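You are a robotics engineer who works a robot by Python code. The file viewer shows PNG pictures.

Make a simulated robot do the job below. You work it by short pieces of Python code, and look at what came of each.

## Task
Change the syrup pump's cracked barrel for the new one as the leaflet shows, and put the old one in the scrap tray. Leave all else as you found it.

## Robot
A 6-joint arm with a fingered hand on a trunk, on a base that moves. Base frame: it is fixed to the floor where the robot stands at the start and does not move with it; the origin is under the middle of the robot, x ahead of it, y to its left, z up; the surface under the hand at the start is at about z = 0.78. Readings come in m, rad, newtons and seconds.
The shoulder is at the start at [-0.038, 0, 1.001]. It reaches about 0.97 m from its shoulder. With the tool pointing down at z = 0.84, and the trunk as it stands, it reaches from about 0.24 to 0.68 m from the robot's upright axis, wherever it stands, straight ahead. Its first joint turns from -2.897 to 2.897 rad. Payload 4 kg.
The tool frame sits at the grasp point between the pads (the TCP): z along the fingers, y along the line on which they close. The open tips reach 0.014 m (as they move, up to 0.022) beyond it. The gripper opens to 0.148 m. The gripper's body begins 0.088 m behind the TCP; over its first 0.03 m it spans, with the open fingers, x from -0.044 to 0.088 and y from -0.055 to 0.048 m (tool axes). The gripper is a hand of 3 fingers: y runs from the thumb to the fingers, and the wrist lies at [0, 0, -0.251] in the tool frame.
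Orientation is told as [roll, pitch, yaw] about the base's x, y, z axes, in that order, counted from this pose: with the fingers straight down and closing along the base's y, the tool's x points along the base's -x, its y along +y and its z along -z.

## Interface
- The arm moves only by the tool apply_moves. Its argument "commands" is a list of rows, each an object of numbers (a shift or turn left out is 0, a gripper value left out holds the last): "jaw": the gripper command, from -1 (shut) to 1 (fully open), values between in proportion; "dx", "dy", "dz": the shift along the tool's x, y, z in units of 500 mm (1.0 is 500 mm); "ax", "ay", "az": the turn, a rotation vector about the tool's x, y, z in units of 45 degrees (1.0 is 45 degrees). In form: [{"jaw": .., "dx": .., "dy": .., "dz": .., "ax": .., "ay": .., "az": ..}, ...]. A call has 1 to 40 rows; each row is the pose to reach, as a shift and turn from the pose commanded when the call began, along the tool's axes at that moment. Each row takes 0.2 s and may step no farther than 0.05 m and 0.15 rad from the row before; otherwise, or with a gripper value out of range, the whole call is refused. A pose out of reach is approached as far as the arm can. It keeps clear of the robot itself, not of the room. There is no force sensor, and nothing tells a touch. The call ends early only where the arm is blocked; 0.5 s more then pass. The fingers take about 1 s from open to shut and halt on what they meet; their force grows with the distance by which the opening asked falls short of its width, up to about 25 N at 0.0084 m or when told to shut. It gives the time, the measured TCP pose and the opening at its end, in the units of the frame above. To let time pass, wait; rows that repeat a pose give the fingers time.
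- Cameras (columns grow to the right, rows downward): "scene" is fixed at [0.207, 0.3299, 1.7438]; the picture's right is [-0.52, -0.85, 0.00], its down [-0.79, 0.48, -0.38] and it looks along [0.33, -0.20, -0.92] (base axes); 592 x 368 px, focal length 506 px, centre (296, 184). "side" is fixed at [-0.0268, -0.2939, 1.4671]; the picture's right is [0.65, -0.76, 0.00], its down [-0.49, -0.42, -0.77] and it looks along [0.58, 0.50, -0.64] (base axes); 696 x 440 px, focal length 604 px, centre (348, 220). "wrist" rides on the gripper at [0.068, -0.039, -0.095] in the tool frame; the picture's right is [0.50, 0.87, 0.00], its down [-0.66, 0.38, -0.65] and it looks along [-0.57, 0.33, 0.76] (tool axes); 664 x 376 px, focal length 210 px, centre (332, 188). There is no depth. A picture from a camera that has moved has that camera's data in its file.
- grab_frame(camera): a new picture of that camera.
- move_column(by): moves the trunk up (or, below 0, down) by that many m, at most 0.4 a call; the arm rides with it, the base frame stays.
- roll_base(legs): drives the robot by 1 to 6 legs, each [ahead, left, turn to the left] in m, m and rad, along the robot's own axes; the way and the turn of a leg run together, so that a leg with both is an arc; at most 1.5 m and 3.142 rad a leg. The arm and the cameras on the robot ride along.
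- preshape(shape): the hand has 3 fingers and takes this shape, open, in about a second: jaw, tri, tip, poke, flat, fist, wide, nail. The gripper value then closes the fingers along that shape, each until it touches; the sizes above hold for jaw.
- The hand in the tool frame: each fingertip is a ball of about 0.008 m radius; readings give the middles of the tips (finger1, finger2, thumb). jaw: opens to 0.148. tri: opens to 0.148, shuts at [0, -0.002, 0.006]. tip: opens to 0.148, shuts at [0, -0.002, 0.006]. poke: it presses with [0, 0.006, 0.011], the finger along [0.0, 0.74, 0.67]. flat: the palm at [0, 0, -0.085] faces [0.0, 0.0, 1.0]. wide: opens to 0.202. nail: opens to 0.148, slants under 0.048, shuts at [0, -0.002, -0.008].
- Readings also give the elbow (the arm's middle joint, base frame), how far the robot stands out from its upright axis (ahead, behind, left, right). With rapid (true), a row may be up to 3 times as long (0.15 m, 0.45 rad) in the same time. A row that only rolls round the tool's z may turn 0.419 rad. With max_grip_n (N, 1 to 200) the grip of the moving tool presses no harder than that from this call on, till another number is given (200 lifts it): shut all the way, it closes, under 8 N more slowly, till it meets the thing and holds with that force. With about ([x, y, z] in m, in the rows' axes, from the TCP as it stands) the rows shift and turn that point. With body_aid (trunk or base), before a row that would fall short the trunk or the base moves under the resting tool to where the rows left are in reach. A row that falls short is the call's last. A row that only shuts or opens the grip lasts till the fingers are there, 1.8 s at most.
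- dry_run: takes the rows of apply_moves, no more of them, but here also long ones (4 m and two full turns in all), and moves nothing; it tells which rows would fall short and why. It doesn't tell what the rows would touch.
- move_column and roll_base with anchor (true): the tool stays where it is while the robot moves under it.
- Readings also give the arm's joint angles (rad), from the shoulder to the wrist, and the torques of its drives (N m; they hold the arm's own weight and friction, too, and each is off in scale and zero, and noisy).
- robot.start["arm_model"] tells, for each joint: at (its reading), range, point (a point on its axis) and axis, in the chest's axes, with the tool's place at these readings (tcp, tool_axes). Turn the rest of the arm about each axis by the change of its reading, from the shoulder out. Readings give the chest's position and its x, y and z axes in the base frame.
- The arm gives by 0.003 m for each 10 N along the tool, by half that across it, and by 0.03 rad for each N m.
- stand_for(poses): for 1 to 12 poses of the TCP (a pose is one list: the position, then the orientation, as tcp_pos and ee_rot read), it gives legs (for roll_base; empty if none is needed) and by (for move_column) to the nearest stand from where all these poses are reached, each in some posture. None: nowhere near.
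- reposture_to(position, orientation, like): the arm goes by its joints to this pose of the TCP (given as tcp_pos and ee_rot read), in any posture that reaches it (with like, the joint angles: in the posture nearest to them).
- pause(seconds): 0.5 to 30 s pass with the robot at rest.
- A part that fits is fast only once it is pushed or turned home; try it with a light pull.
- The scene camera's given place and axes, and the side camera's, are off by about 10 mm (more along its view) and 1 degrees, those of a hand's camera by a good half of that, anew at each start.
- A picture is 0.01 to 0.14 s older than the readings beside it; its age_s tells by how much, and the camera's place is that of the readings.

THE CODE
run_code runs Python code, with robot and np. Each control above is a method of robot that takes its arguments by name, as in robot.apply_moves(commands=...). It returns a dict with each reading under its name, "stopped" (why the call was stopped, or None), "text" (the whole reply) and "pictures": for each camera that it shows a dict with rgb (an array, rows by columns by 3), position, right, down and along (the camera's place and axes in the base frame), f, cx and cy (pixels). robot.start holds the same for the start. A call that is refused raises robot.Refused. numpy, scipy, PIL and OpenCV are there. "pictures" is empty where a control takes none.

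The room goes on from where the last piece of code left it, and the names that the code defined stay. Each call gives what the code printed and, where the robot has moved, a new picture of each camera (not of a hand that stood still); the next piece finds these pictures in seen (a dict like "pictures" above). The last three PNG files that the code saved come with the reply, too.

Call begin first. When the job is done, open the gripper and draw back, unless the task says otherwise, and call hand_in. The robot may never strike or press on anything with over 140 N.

Request:
begin()

```text
The code runs in /workdir/runs/start0.
time: 0.0
tcp_pos: [0.329, -0.105, 1.0627]
ee_rot: [0.0, 0.0, 0.0]
finger_gap: 0.1479
shape: jaw
fingertips: [[0.0716, 0.0413, 0.0064], [-0.0713, 0.0413, 0.0061], [0.0002, -0.0818, 0.0063]]
joint angles: [0.339, -0.185, 0.0, 1.854, 0.068, 1.286, -1.922]
joint torques: [0.89, -9.91, -0.5, -7.97, -0.03, 0.08, -0.05]
elbow: [0.0068, 0.0094, 1.3735]
trunk travel left (down, up): [-0.15, 0.167]
robot x, y, heading: [0.0004, -0.0002, 0.001]
stands out: [0.412, 0.316, 0.345, 0.26]
chest position: [-0.0669, -0.0005, 1.0072]
chest axes: [[0.9806, 0.0, -0.196], [0.0, 1.0, 0.0], [0.196, 0.0, 0.9806]]
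at 0 s; pictures: scene, wrist, side
```

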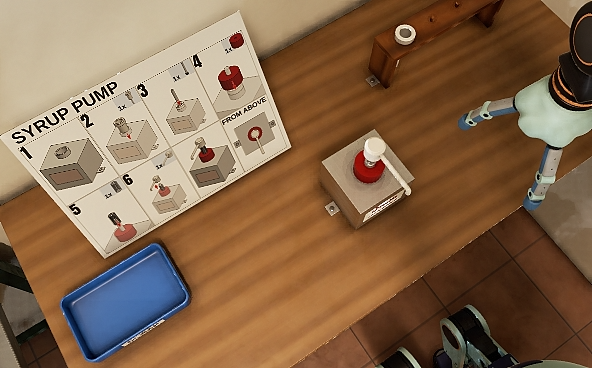

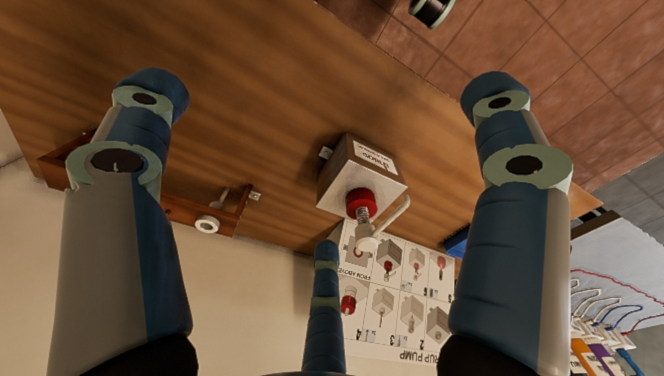

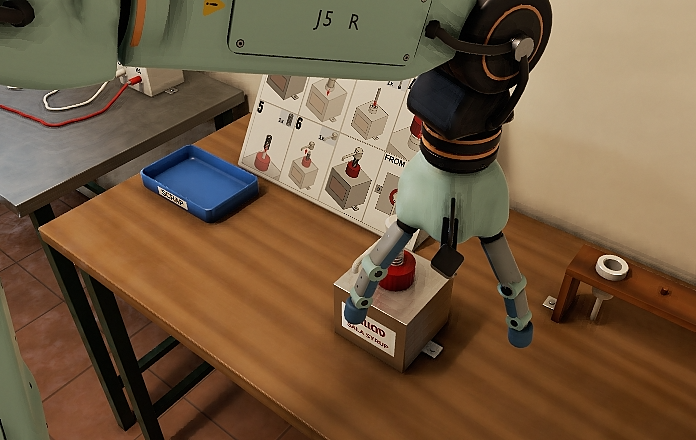

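```python
from PIL import Image
import cv2, json
print(robot.start.keys())
print(robot.start["arm_model"])
P=robot.start["pictures"]
for k,v in P.items(): print(k,{a:b for a,b in v.items() if a!='rgb'})
def crop(img,box,s,name):
    im=Image.fromarray(np.asarray(img).astype(np.uint8)).crop(box)
    im=im.resize((int(im.width*s),int(im.height*s)),Image.LANCZOS); im.save(name)
crop(P['scene']['rgb'],(0,0,300,265),4,'a.png')
crop(P['scene']['rgb'],(300,0,520,240),4,'b.png')
crop(P['side']['rgb'],(230,70,696,380),3,'c.png')
```

```text
dict_keys(['stopped', 'text', 'time', 'tcp_pos', 'ee_rot', 'finger_gap', 'shape', 'fingertips', 'joint angles', 'joint torques', 'elbow', 'trunk travel left (down, up)', 'robot x, y, heading', 'stands out', 'chest position', 'chest axes', 'pictures', 'arm_model'])
{'at': [0.33824, -0.18431, 0.0, 1.85371, 0.06789, 1.28613, -1.92213], 'range': [[-2.86234, 2.86234], [-1.46608, 2.05949], [0.0, 0.0], [0.03491, 2.56563], [-2.86234, 2.86234], [-2.00713, 2.00713], [-3.00197, 3.00197]], 'point': [[0.03, 0.0, -0.1675], [0.03, 0.0, 0.0], [0.0106, 0.0068, 0.1104], [0.0005, 0.0104, 0.375], [0.1079, -0.0274, 0.402], [0.3285, -0.105, 0.3788], [0.3422, -0.105, 0.3102]], 'axis': [[0.0, 0.0, -1.0], [0.3319, 0.9433, 0.0], [0.0, 0.0, 0.0], [0.3319, 0.9433, 0.0], [0.9387, -0.3303, -0.0985], [0.3374, 0.9389, 0.0674], [0.1962, -0.0001, -0.9806]], 'slides': [False, False, False, False, False, False, False], 'tcp': [0.3777, -0.105, 0.133], 'tool_axes': [[-0.9806, 0.0, -0.1962], [0.0, 1.0, -0.0001], [0.1962, -0.0001, -0.9806]]}
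scene {'position': array([0.207 , 0.3299, 1.7438]), 'right': array([-0.5235, -0.852 ,  0.    ]), 'down': array([-0.7871,  0.4835, -0.383 ]), 'along': array([ 0.3263, -0.2005, -0.9237]), 'f': 505.5, 'cx': 296.0, 'cy': 184.0, 'age_s': 0.077}
wrist {'position': array([ 0.2618, -0.1447,  1.1563]), 'right': array([-4.996e-01,  8.662e-01, -5.000e-04]), 'down': array([0.6559, 0.3786, 0.6531]), 'along': array([ 0.5659,  0.326 , -0.7573]), 'f': 210.1, 'cx': 332.0, 'cy': 188.0, 'age_s': 0.08}
side {'position': array([-0.0268, -0.2939,  1.4671]), 'right': array([ 0.6496, -0.7603,  0.    ]), 'down': array([-0.4859, -0.4151, -0.7691]), 'along': array([ 0.5848,  0.4996, -0.6391]), 'f': 604.4, 'cx': 348.0, 'cy': 220.0, 'age_s': 0.071}
at 0 s; pictures: a.png, b.png, c.png
```

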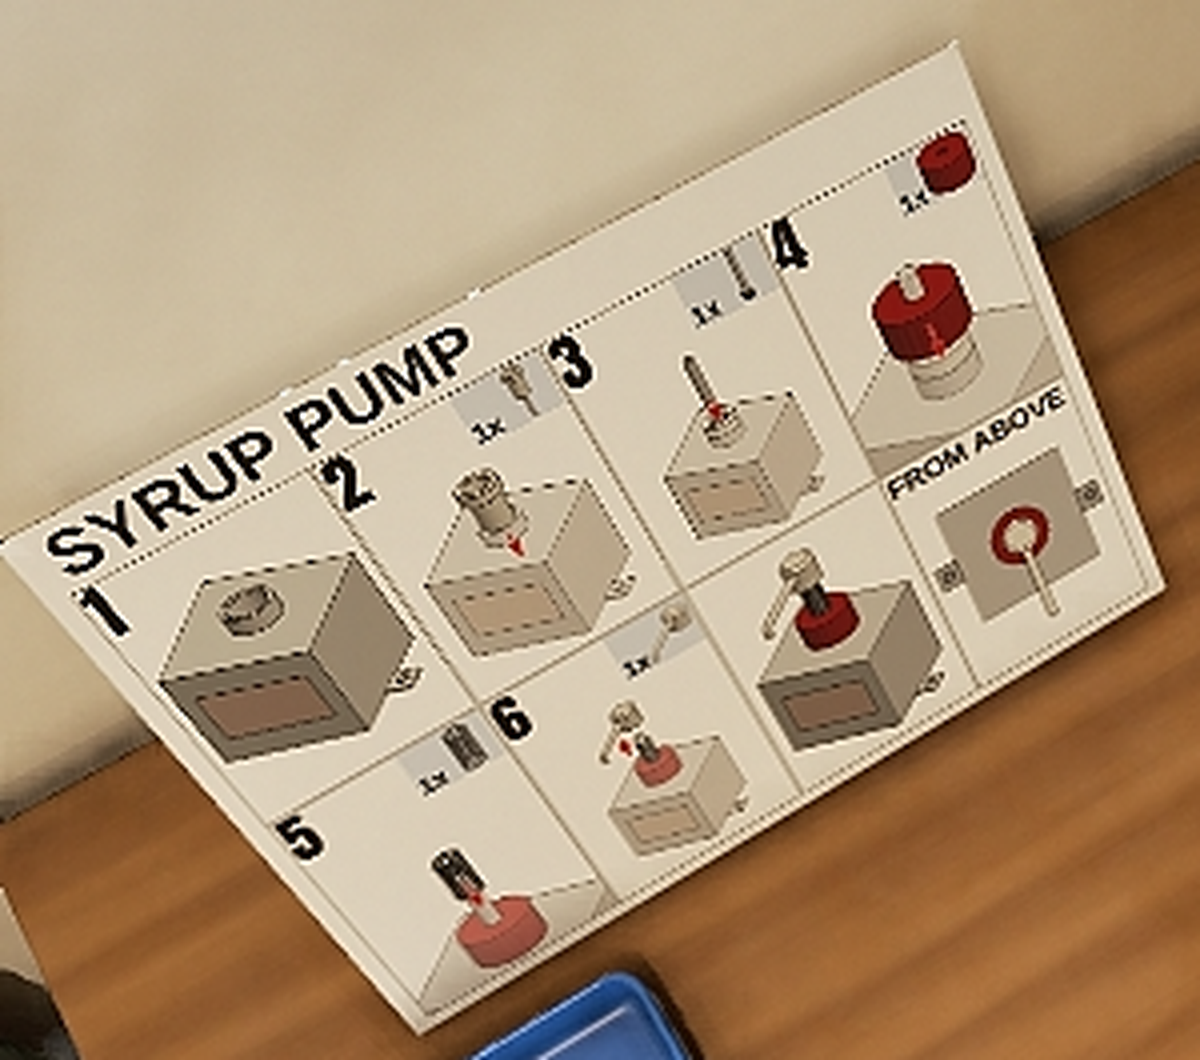

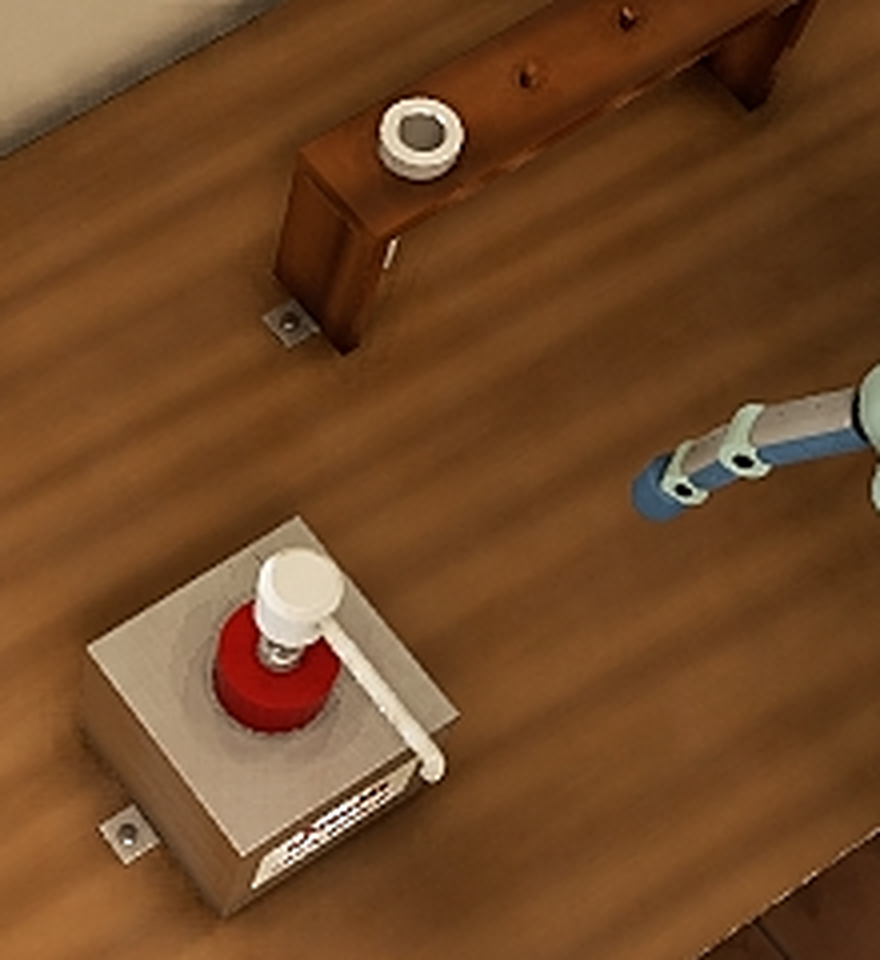

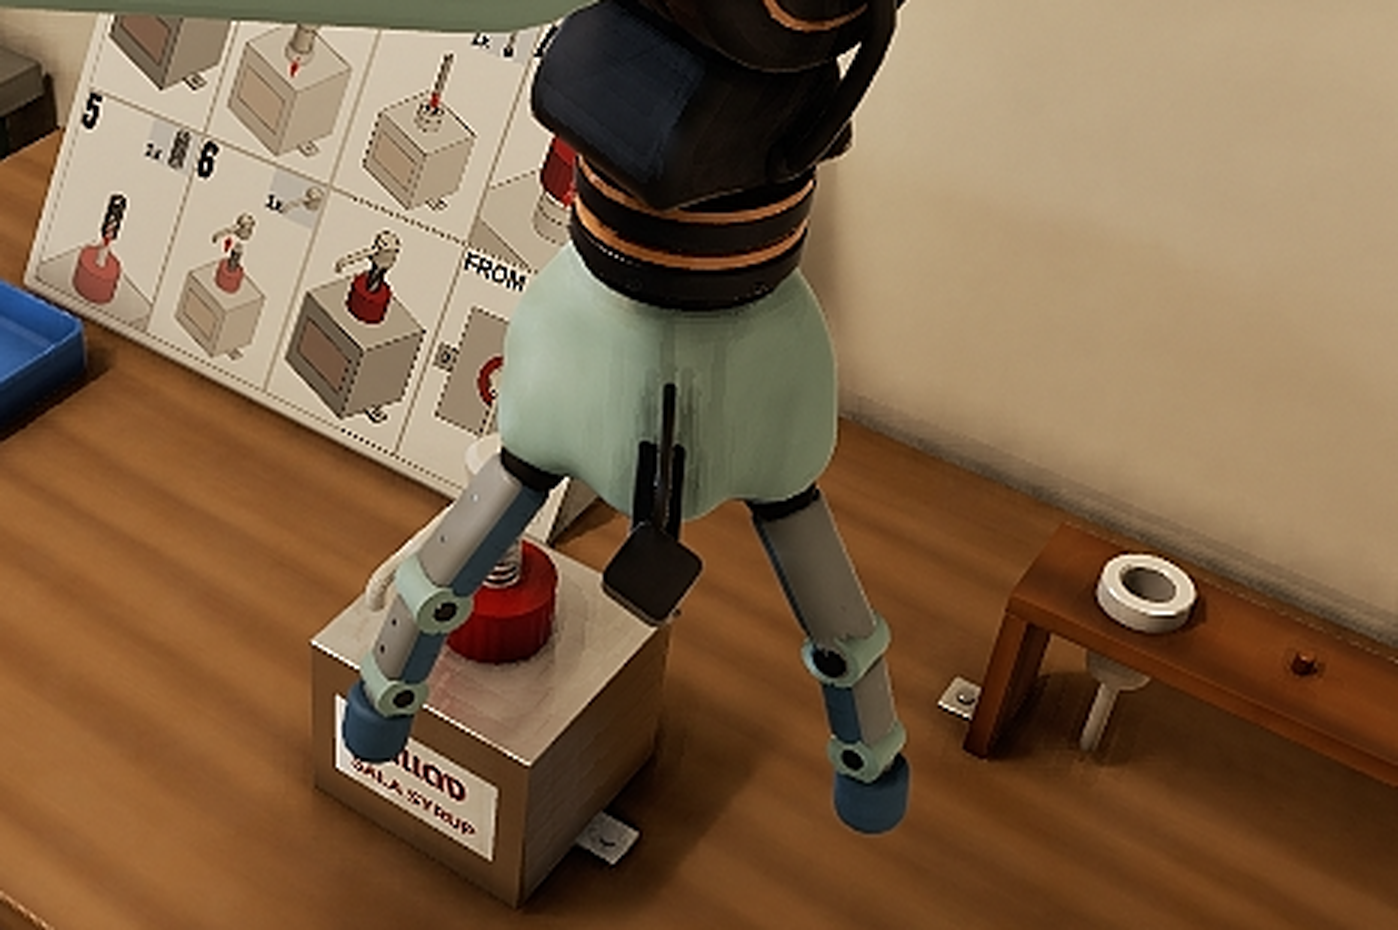

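```python
from scipy.spatial.transform import Rotation as Rot
R0=np.diag([-1.,1,-1])
def Rof(e): return Rot.from_euler('xyz',e).as_matrix()@R0
def Eof(R): return Rot.from_matrix(R@R0.T).as_euler('xyz')
def ray(c,u,v):
    d=np.array(c['along'])+np.array(c['right'])*(u-c['cx'])/c['f']+np.array(c['down'])*(v-c['cy'])/c['f']
    return np.array(c['position']),d/np.linalg.norm(d)
def proj(c,p):
    d=np.array(p)-c['position']; z=d@c['along']
    return np.array([c['cx']+c['f']*(d@c['right'])/z,c['cy']+c['f']*(d@c['down'])/z])
def onz(c,u,v,z):
    o,d=ray(c,u,v); return o+d*(z-o[2])/d[2]
def tri(obs):
    A=np.zeros((3,3));b=np.zeros(3)
    for c,u,v in obs:
        o,d=ray(c,u,v); M=np.eye(3)-np.outer(d,d); A+=M;b+=M@o
    p=np.linalg.solve(A,b)
    return p,[np.round(proj(c,p)-[u,v],1) for c,u,v in obs]
np.set_printoptions(precision=4,suppress=True,linewidth=150)
S,D,W=P['scene'],P['side'],P['wrist']
print('newbarrel',tri([(S,300+421/4,132/4),(D,230+1148/3,70+583/3)]))
print('peg1',tri([(S,300+528/4,72/4),(D,230+1303/3,70+657/3)]))
print('box fl',tri([(S,300+242/4,855/4),(D,230+311/3,70+641/3)]))
print('box fr',tri([(S,300+459/4,714/4),(D,230+528/3,70+765/3)]))
print('tab rack',tri([(S,300+290/4,322/4),(D,230+965/3,70+695/3)]))
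print('head',tri([(S,300+305/4,582/4),(W,367,245)]))
for uv in [(157,243),(190,298),(90,361),(62,301)]: print('tray',onz(S,*uv,0.81))
for uv in [(0,135),(240,10),(291,148),(105,258)]: print('leaf',onz(S,*uv,0.78))
print(tri([(S,105,258),(D,237,165)]))
for uv in [(300,362),(525,207)]: print('edge',onz(S,*uv,0.78))
```

```text
newbarrel (array([ 0.6464, -0.1927,  0.9234]), [array([-1.1,  8.1]), array([10.4, -6.9])])
peg1 (array([ 0.6481, -0.2601,  0.9222]), [array([-1.5,  8.7]), array([12. , -7.6])])
box fl (array([0.3923, 0.0814, 0.8945]), [array([0.3, 3.7]), array([ 4.4, -2.4])])
box fr (array([ 0.3937, -0.0368,  0.9018]), [array([0.2, 4.5]), array([ 5.8, -3.4])])
tab rack (array([ 0.6443, -0.1328,  0.8096]), [array([-0.4,  6.8]), array([ 8.4, -5.4])])
head (array([0.4575, 0.0193, 0.9902]), [array([0.1, 3.1]), array([-2.9,  2.4])])
tray [0.5719 0.4169 0.81  ]
tray [0.446  0.4105 0.81  ]
tray [0.4401 0.6089 0.81  ]
tray [0.5635 0.612  0.81  ]
leaf [0.9779 0.6033 0.78  ]
leaf [ 1.0045 -0.0018  0.78  ]
leaf [0.6237 0.0864 0.78  ]
leaf [0.6092 0.519  0.78  ]
(array([0.5995, 0.5225, 0.7801]), [array([0.3, 5.1]), array([ 4.4, -2.2])])
edge [0.248  0.2962 0.78  ]
edge [ 0.2616 -0.2482  0.78  ]
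at 0 s; pictures: none, as the robot has not moved
```

```python
import time
class G: pass
g=G(); g.p=np.array(robot.start['tcp_pos']); g.R=Rof(robot.start['ee_rot']); g.last=robot.start; g.jaw=1.0
shots={}
def upd(r,cmd=None):
    g.last=r
    g.mp=np.array(r['tcp_pos']); g.mR=Rof(r['ee_rot'])
    if cmd is None or r['stopped']: g.p,g.R=g.mp.copy(),g.mR.copy()
    else: g.p,g.R=cmd
def rows_to(p,R,step=0.04,rstep=0.12,p0=None,R0_=None):
    pa=g.p if p0 is None else p0; Ra=g.R if R0_ is None else R0_
    dp=np.array(p)-pa; rv=Rot.from_matrix(Ra.T@R).as_rotvec()
    n=max(1,int(np.ceil(np.linalg.norm(dp)/step-1e-6)),int(np.ceil(np.linalg.norm(rv)/rstep-1e-6)))
    return [(pa+dp*i/n,Ra@Rot.from_rotvec(rv*i/n).as_matrix()) for i in range(1,n+1)]
def mkrow(p,R,jaw=None):
    d=g.R.T@(p-g.p)/0.5; a=Rot.from_matrix(g.R.T@R).as_rotvec()/(np.pi/4)
    r=dict(dx=float(d[0]),dy=float(d[1]),dz=float(d[2]),ax=float(a[0]),ay=float(a[1]),az=float(a[2]))
    if jaw is not None: r['jaw']=float(jaw)
    return r
def st(r=None):
    r=r or g.last
    print('t',r['time'],'tcp',np.array(r['tcp_pos']),'rot',np.round(np.degrees(r['ee_rot']),1),'gap',r['finger_gap'],'q',r['joint angles'],'stop',r['stopped'])
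def run(poses,jaw=None,quiet=False,**kw):
    for i in range(0,len(poses),40):
        ch=poses[i:i+40]
        r=robot.apply_moves(commands=[mkrow(p,R,jaw) for p,R in ch],**kw)
        upd(r,ch[-1])
        if r['stopped']: print('STOP',r['text']); break
    if not quiet: st()
    return r
def go(p=None,R=None,jaw=None,step=0.04,rstep=0.12,**kw):
    p=g.p if p is None else np.array(p,float); R=g.R if R is None else R
    return run(rows_to(p,R,step,rstep),jaw,**kw)
def Ry(yaw,pitch=0,roll=0): return Rof(np.radians([roll,pitch,yaw]))
def dry(p,R):
    r=robot.dry_run(commands=[mkrow(a,b) for a,b in rows_to(np.array(p,float),R,0.1,0.3)]); print(r['text'])
def shot(name,cam='wrist'):
    r=robot.grab_frame(camera=cam); c=dict(r['pictures'][cam]); c['tcp']=np.array(r.get('tcp_pos',g.last['tcp_pos'])); c['R']=Rof(r.get('ee_rot',g.last['ee_rot']))
    c['tips']=r.get('fingertips'); c['cam']=cam
    shots[name]=c; return c
def show(c,box=None,s=2,name='a.png',flip=False):
    im=Image.fromarray(np.asarray(c['rgb']).astype(np.uint8))
    if box: im=im.crop(box)
    im=im.resize((int(im.width*s),int(im.height*s)),Image.LANCZOS)
    if flip: im=im.rotate(180)
    im.save(name)
dry([0.45,0.2,1.12],Ry(-30))
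r=go([0.33,-0.105,1.12])
r=go([0.45,0.25,1.12],Ry(-30))
print(r['text'])
c=shot('l0'); print(c.keys()); show(c,flip=True)
```

```text
every row is in reach
fingertips at the last pose, as now bent (base frame): [[0.409, 0.271, 1.114], [0.532, 0.2, 1.114], [0.409, 0.129, 1.114]]
t 0.9 tcp [ 0.3304 -0.1036  1.1153] rot [0. 0. 0.] gap 0.1479 q [0.347, -0.195, 0.0, 1.714, 0.066, 1.435, -1.922] stop None
t 3.4 tcp [0.4486 0.2499 1.1201] rot [ -0.2  -0.2 -29.7] gap 0.1479 q [-0.557, 0.297, 0.0, 1.058, -0.108, 1.62, -0.51] stop None
time: 3.4
tcp_pos: [0.4486, 0.2499, 1.1201]
ee_rot: [-0.003, -0.004, -0.519]
finger_gap: 0.1479
shape: jaw
fingertips: [[0.0716, 0.0413, 0.0064], [-0.0713, 0.0413, 0.0061], [0.0002, -0.0818, 0.0063]]
joint angles: [-0.557, 0.297, 0.0, 1.058, -0.108, 1.62, -0.51]
joint torques: [-1.86, -18.78, -0.38, -8.04, 0.09, 0.14, -0.13]
elbow: [0.151, 0.0756, 1.3147]
joints allow a turn about the tool's z of: [3.491, -2.443]
trunk travel left (down, up): [-0.15, 0.167]
robot x, y, heading: [0.0004, -0.0002, 0.001]
stands out: [0.539, 0.316, 0.345, 0.26]
chest position: [-0.0671, -0.0008, 1.0072]
chest axes: [[0.9806, 0.0, -0.1959], [0.0, 1.0, 0.0003], [0.1959, -0.0003, 0.9806]]
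dict_keys(['position', 'right', 'down', 'along', 'f', 'cx', 'cy', 'age_s', 'rgb', 'tcp', 'R', 'tips', 'cam'])
at 3 s; pictures: scene, wrist, side, a.png
```

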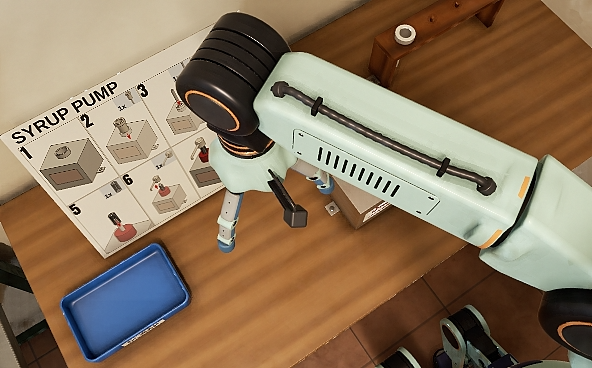

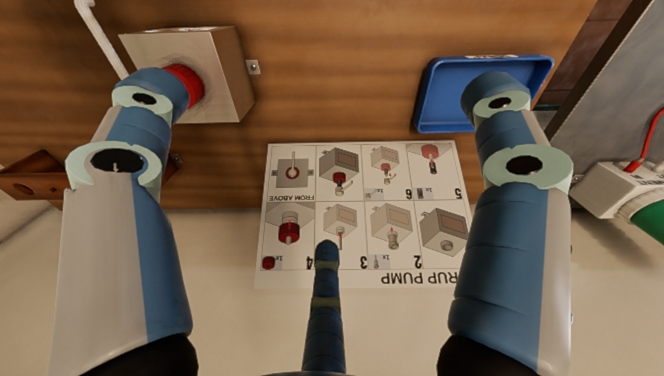

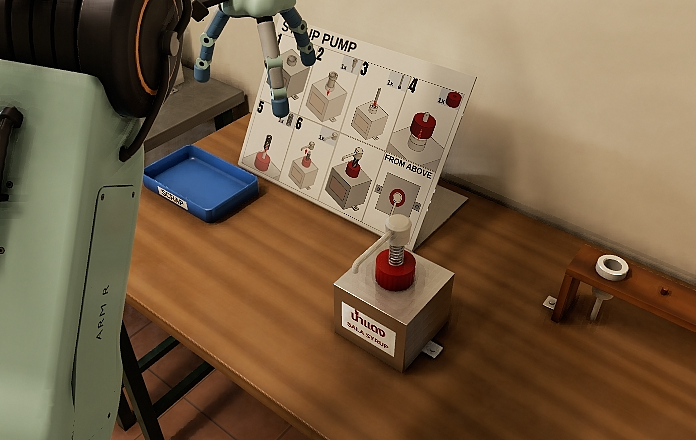

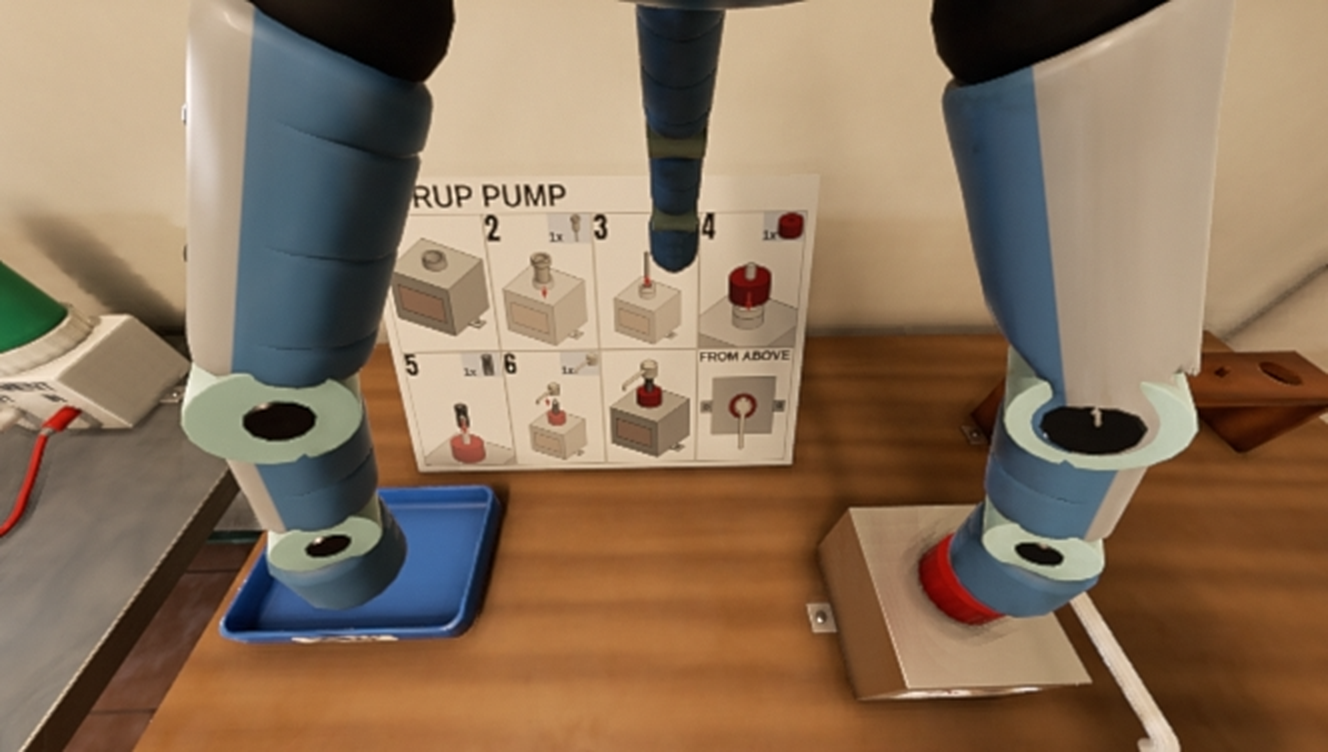

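```python
D1=shot('side1','side')
show(D1,(325,200,465,380),6,'a.png'); show(D1,(235,15,485,255),5,'b.png')
c=shots['l0']
def unflip(x,y,s=2): return (664-x/s,376-y/s)
print(tri([(c,*unflip(820,175)),(D1,477,76),(S,240,10)]))
print(tri([(c,*unflip(420,470)),(D1,237,165),(S,105,258)]))
print(tri([(c,*unflip(792,465)),(S,291,148)]))
```

```text
(array([0.7642, 0.1049, 1.0486]), [array([-1.8,  2.6]), array([ 8. , -4.3]), array([-2.2, 10.5])])
(array([0.5993, 0.5236, 0.7814]), [array([-1.3, -0.4]), array([ 4. , -2.9]), array([-0.4,  5.3])])
(array([0.6783, 0.0566, 0.6563]), [array([-0.5, -0.4]), array([-0.8, -0.1])])
at 3 s; pictures: a.png, b.png
```

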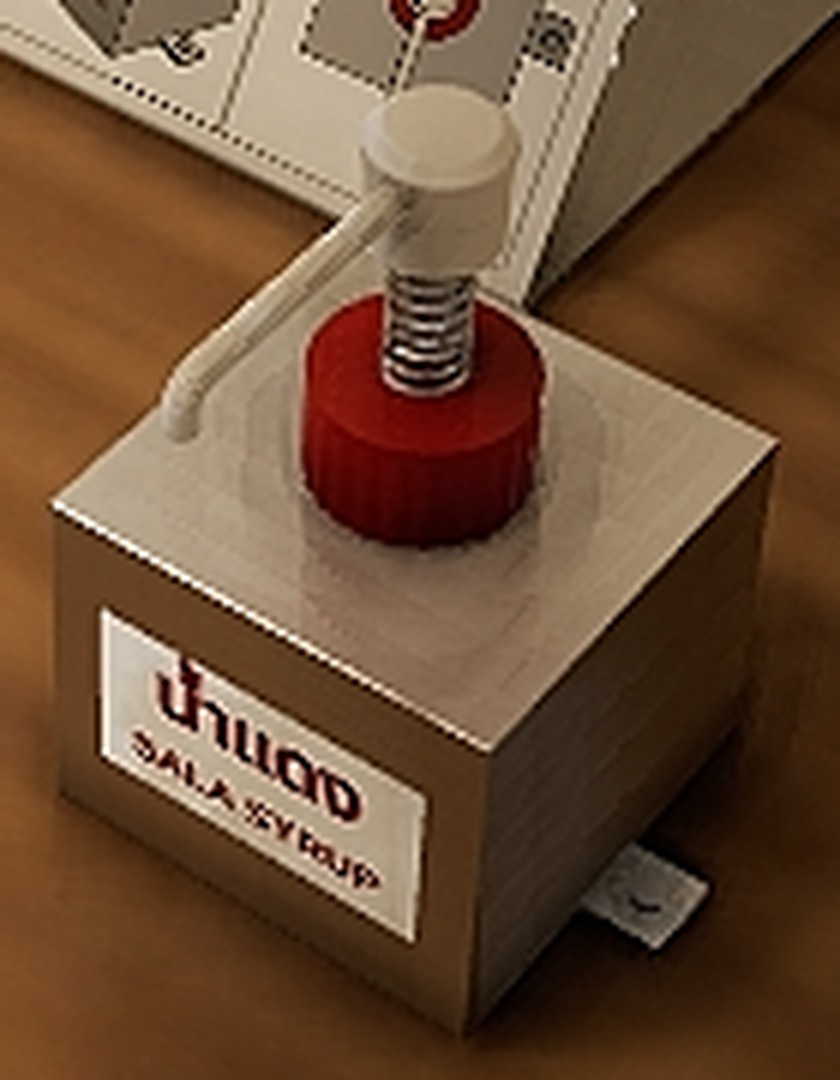

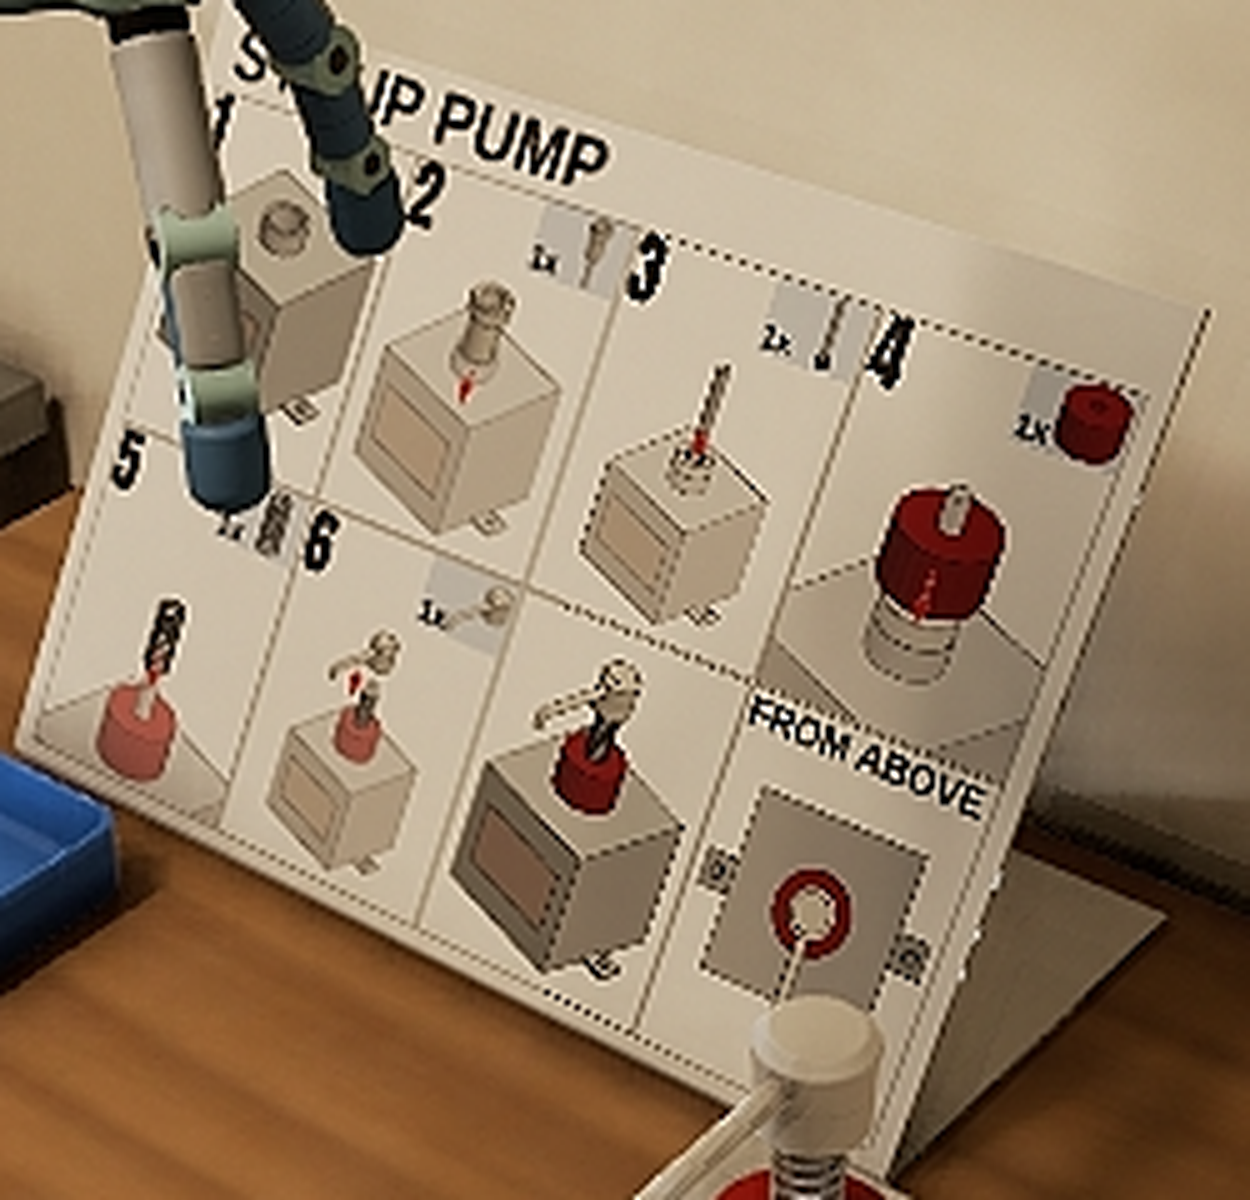

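```python
go([0.54,0.27,1.04],Ry(-30))
go([0.575,0.27,0.98],Ry(-30))
c=shot('l1'); show(c,(130,0,530,376),3,'a.png',flip=True)
go([0.575,0.36,0.98],Ry(-30))
c=shot('l2'); show(c,(130,0,530,376),3,'b.png',flip=True)
```

```text
t 4.7 tcp [0.5399 0.273  1.0404] rot [ -0.2  -0.1 -30.2] gap 0.1479 q [-0.492, 0.627, 0.0, 0.712, -0.096, 1.63, -0.565] stop None
t 5.6 tcp [0.5743 0.2703 0.9798] rot [ -0.2  -0.1 -30.2] gap 0.1479 q [-0.454, 0.754, 0.0, 0.637, -0.089, 1.573, -0.599] stop None
t 6.5 tcp [0.5768 0.3114 0.9789] rot [ -0.1  -0.2 -30.2] gap 0.1479 q [-0.511, 0.991, 0.0, 0.176, -0.101, 1.799, -0.565] stop None
at 6 s; pictures: scene, wrist, side, a.png, b.png
```

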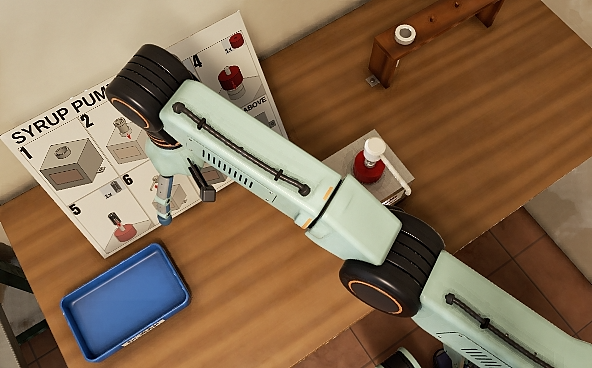

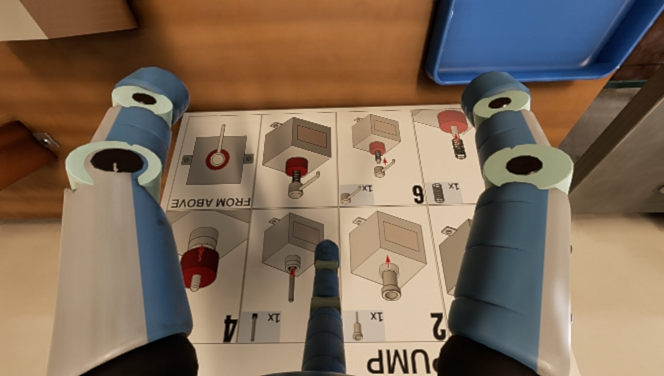

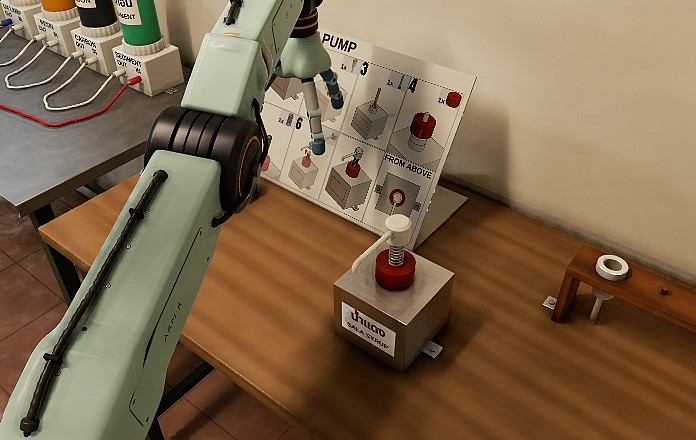

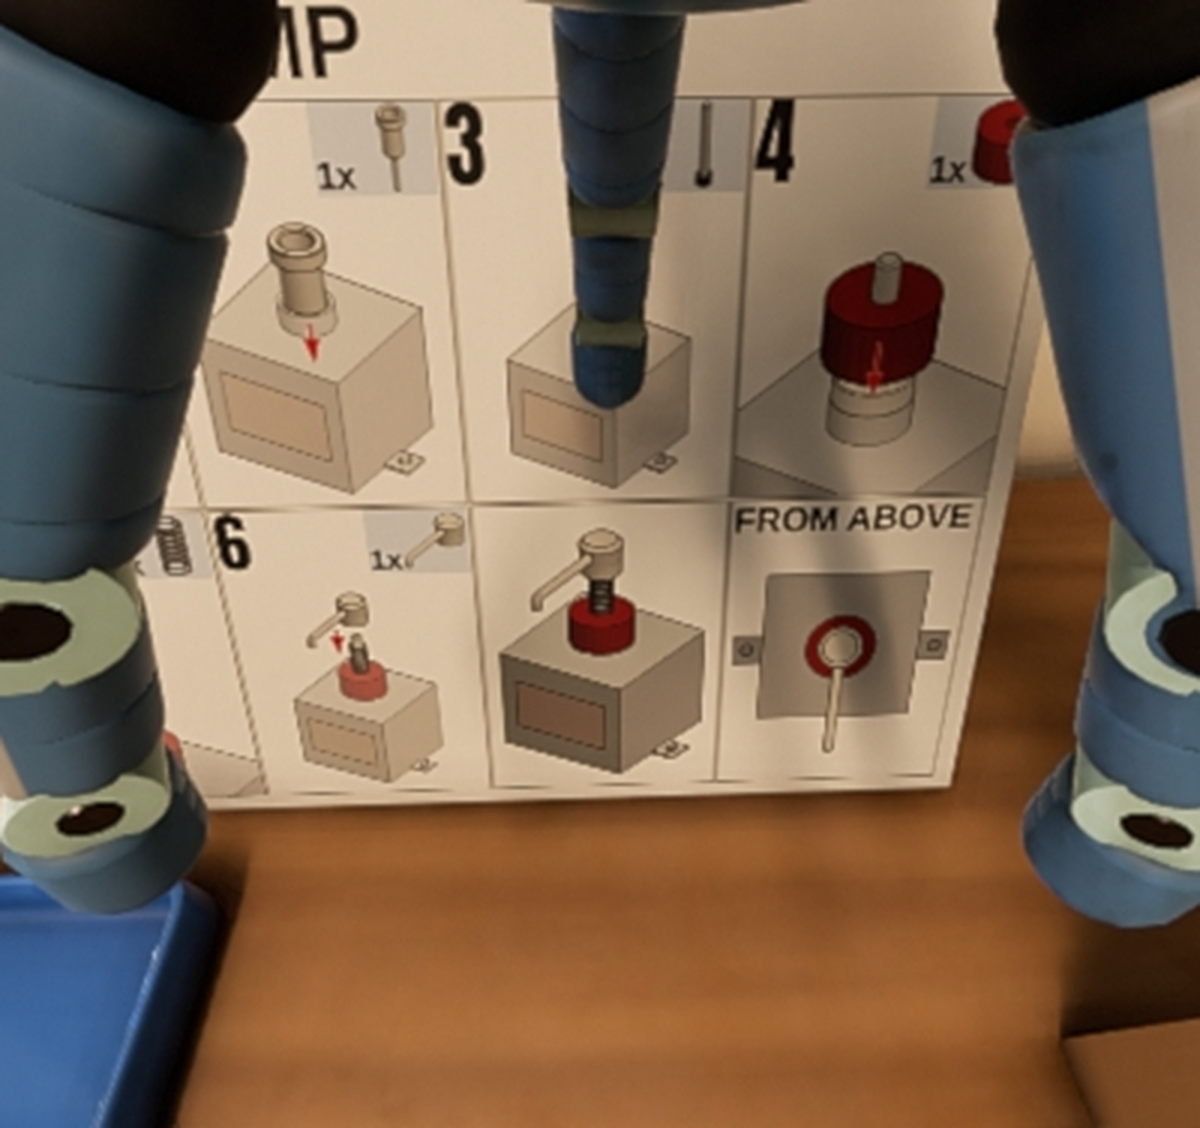

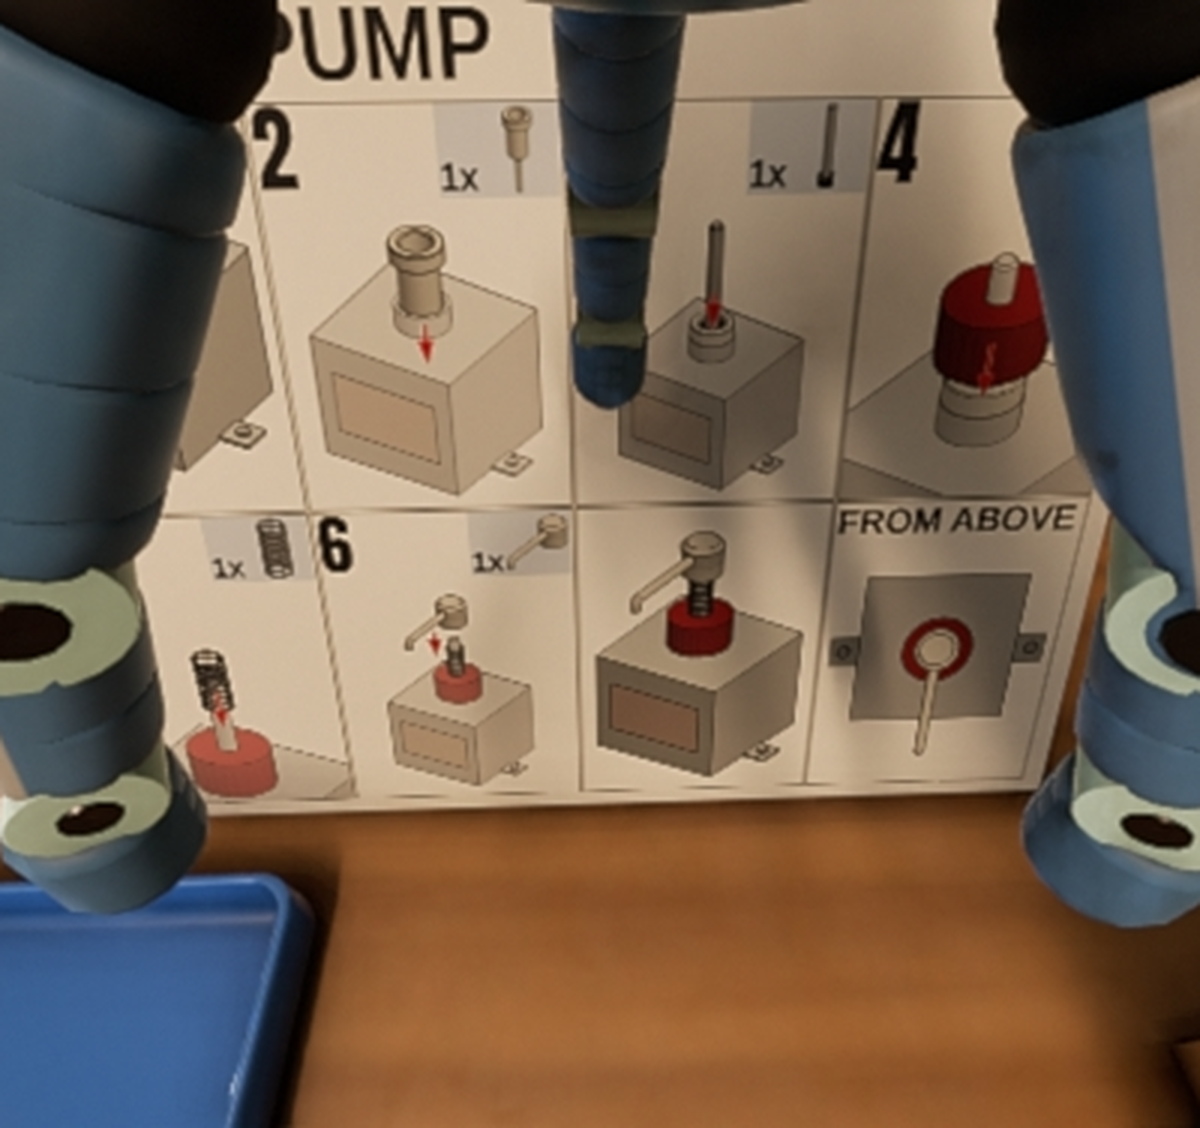

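```python
print(g.last['text'])
def upd(r,cmd=None):
    g.last=r
    g.mp=np.array(r['tcp_pos']); g.mR=Rof(r['ee_rot'])
    if cmd is None or r['stopped'] or 'short' in r['text'] or 'reach' in r['text'] or np.linalg.norm(g.mp-cmd[0])>0.015:
        if cmd is not None: print('RESYNC:',r['text'][:400])
        g.p,g.R=g.mp.copy(),g.mR.copy()
    else: g.p,g.R=cmd
upd(g.last)
go([0.60,0.19,1.0],Ry(-30))
c=shot('l3'); show(c,(200,200,340,340),8,'a.png',flip=True)
```

```text
time: 6.5
tcp_pos: [0.5768, 0.3114, 0.9789]
ee_rot: [-0.001, -0.004, -0.527]
finger_gap: 0.1479
shape: jaw
fingertips: [[0.0716, 0.0413, 0.0064], [-0.0713, 0.0413, 0.0061], [0.0002, -0.0818, 0.0063]]
joint angles: [-0.511, 0.991, 0.0, 0.176, -0.101, 1.799, -0.565]
joint torques: [-1.69, -27.03, -0.57, -7.07, 0.03, 0.13, -0.08]
elbow: [0.2802, 0.163, 1.1154]
out of reach, approached as far as the arm can: row 2 (row 2: the arm is stretched; short by 0.02 m and 0.0 rad)
joints allow a turn about the tool's z of: [3.491, -2.443]
trunk travel left (down, up): [-0.15, 0.167]
robot x, y, heading: [0.0004, -0.0002, 0.001]
stands out: [0.666, 0.316, 0.394, 0.26]
chest position: [-0.0671, -0.0002, 1.0073]
chest axes: [[0.9806, 0.0, -0.1959], [0.0, 1.0, -0.0002], [0.1959, 0.0001, 0.9806]]
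t 7.8 tcp [0.5958 0.1889 1.0037] rot [  0.2  -0.1 -29.8] gap 0.1479 q [-0.318, 0.71, 0.0, 0.641, -0.059, 1.602, -0.74] stop None
at 8 s; pictures: scene, wrist, side, a.png
```

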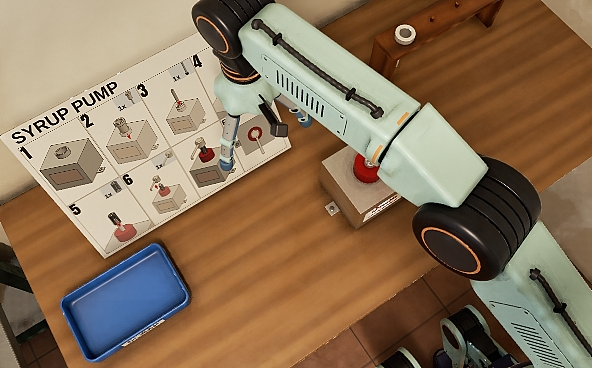

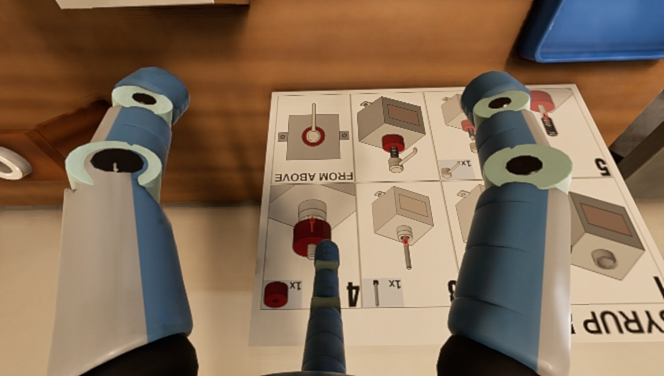

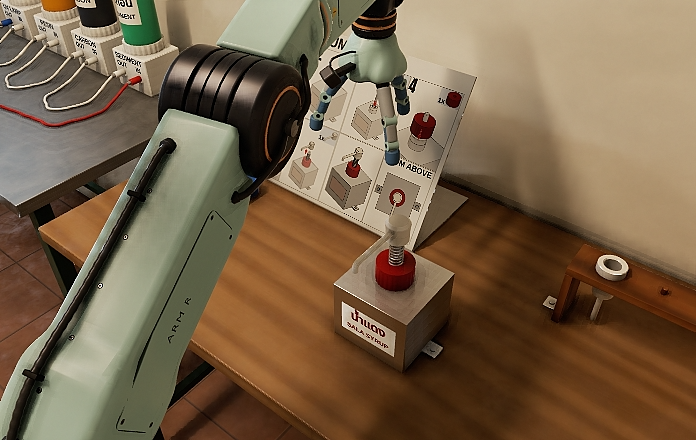

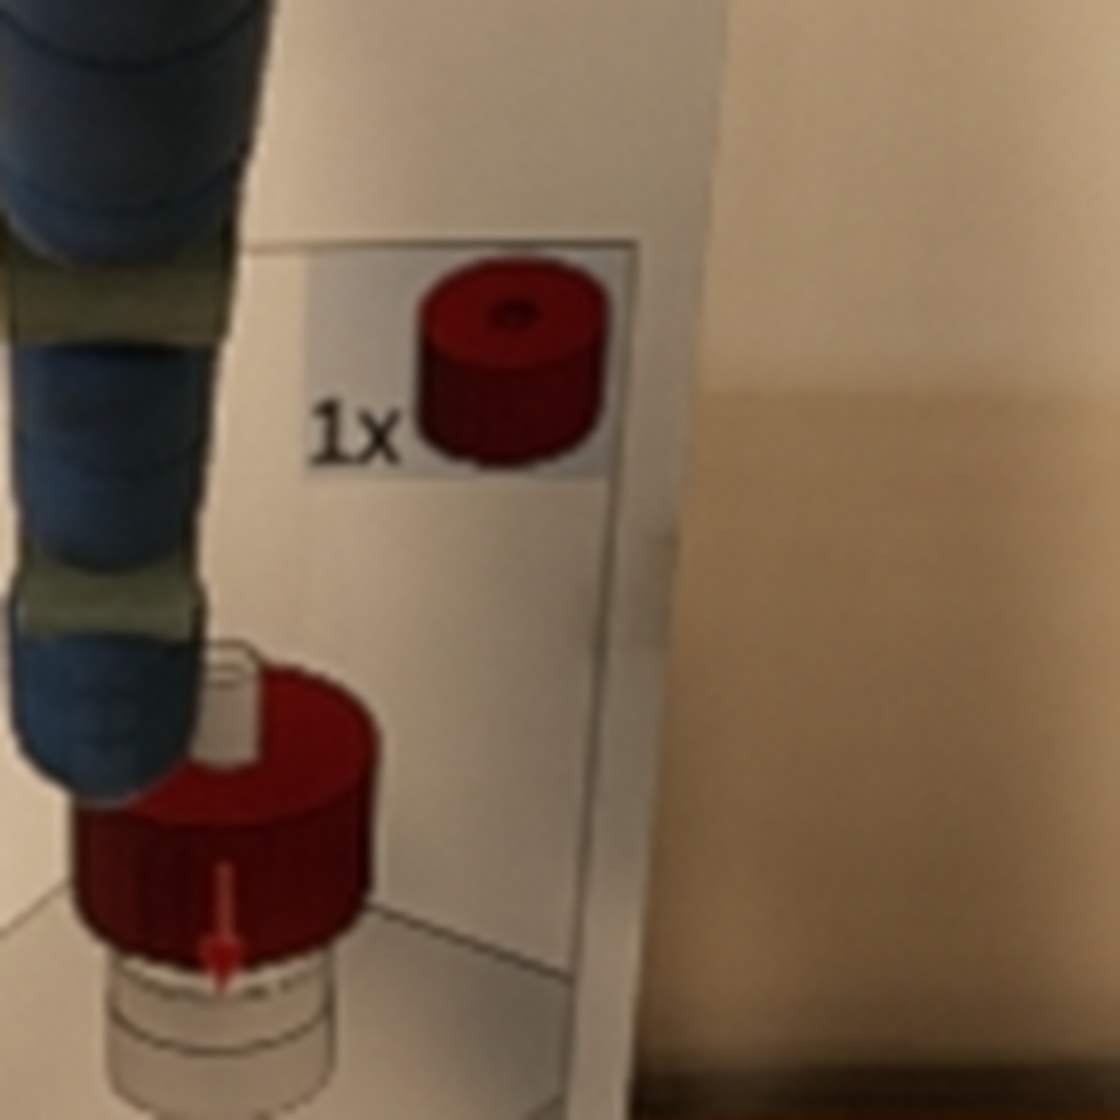

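```python
go([0.52,0.2,1.1],Ry(-30))
c=shot('r0')
go([0.48,-0.05,1.12],Ry(-30))
c=shot('r1')
go([0.52,-0.28,1.08],Ry(-30))
c=shot('r2'); show(c,None,2,'a.png',flip=True)
go([0.52,-0.28,0.96],Ry(-30))
c=shot('r3'); show(c,None,2,'b.png',flip=True)
```

```text
t 9.0 tcp [0.5151 0.198  1.1023] rot [  0.1  -0.2 -29.8] gap 0.1479 q [-0.396, 0.426, 0.0, 0.876, -0.077, 1.655, -0.668] stop None
t 10.8 tcp [ 0.48   -0.0519  1.1202] rot [  0.2  -0.1 -29.8] gap 0.1479 q [0.122, 0.185, 0.0, 1.196, 0.028, 1.564, -1.171] stop None
t 12.7 tcp [ 0.5157 -0.2791  1.0788] rot [  0.3   0.2 -29.7] gap 0.1479 q [0.529, 0.572, 0.0, 0.707, 0.105, 1.695, -1.56] stop None
t 13.7 tcp [ 0.5169 -0.2793  0.9581] rot [  0.3   0.2 -29.7] gap 0.1479 q [0.508, 0.553, 0.0, 1.089, 0.103, 1.332, -1.574] stop None
at 14 s; pictures: scene, wrist, side, a.png, b.png
```

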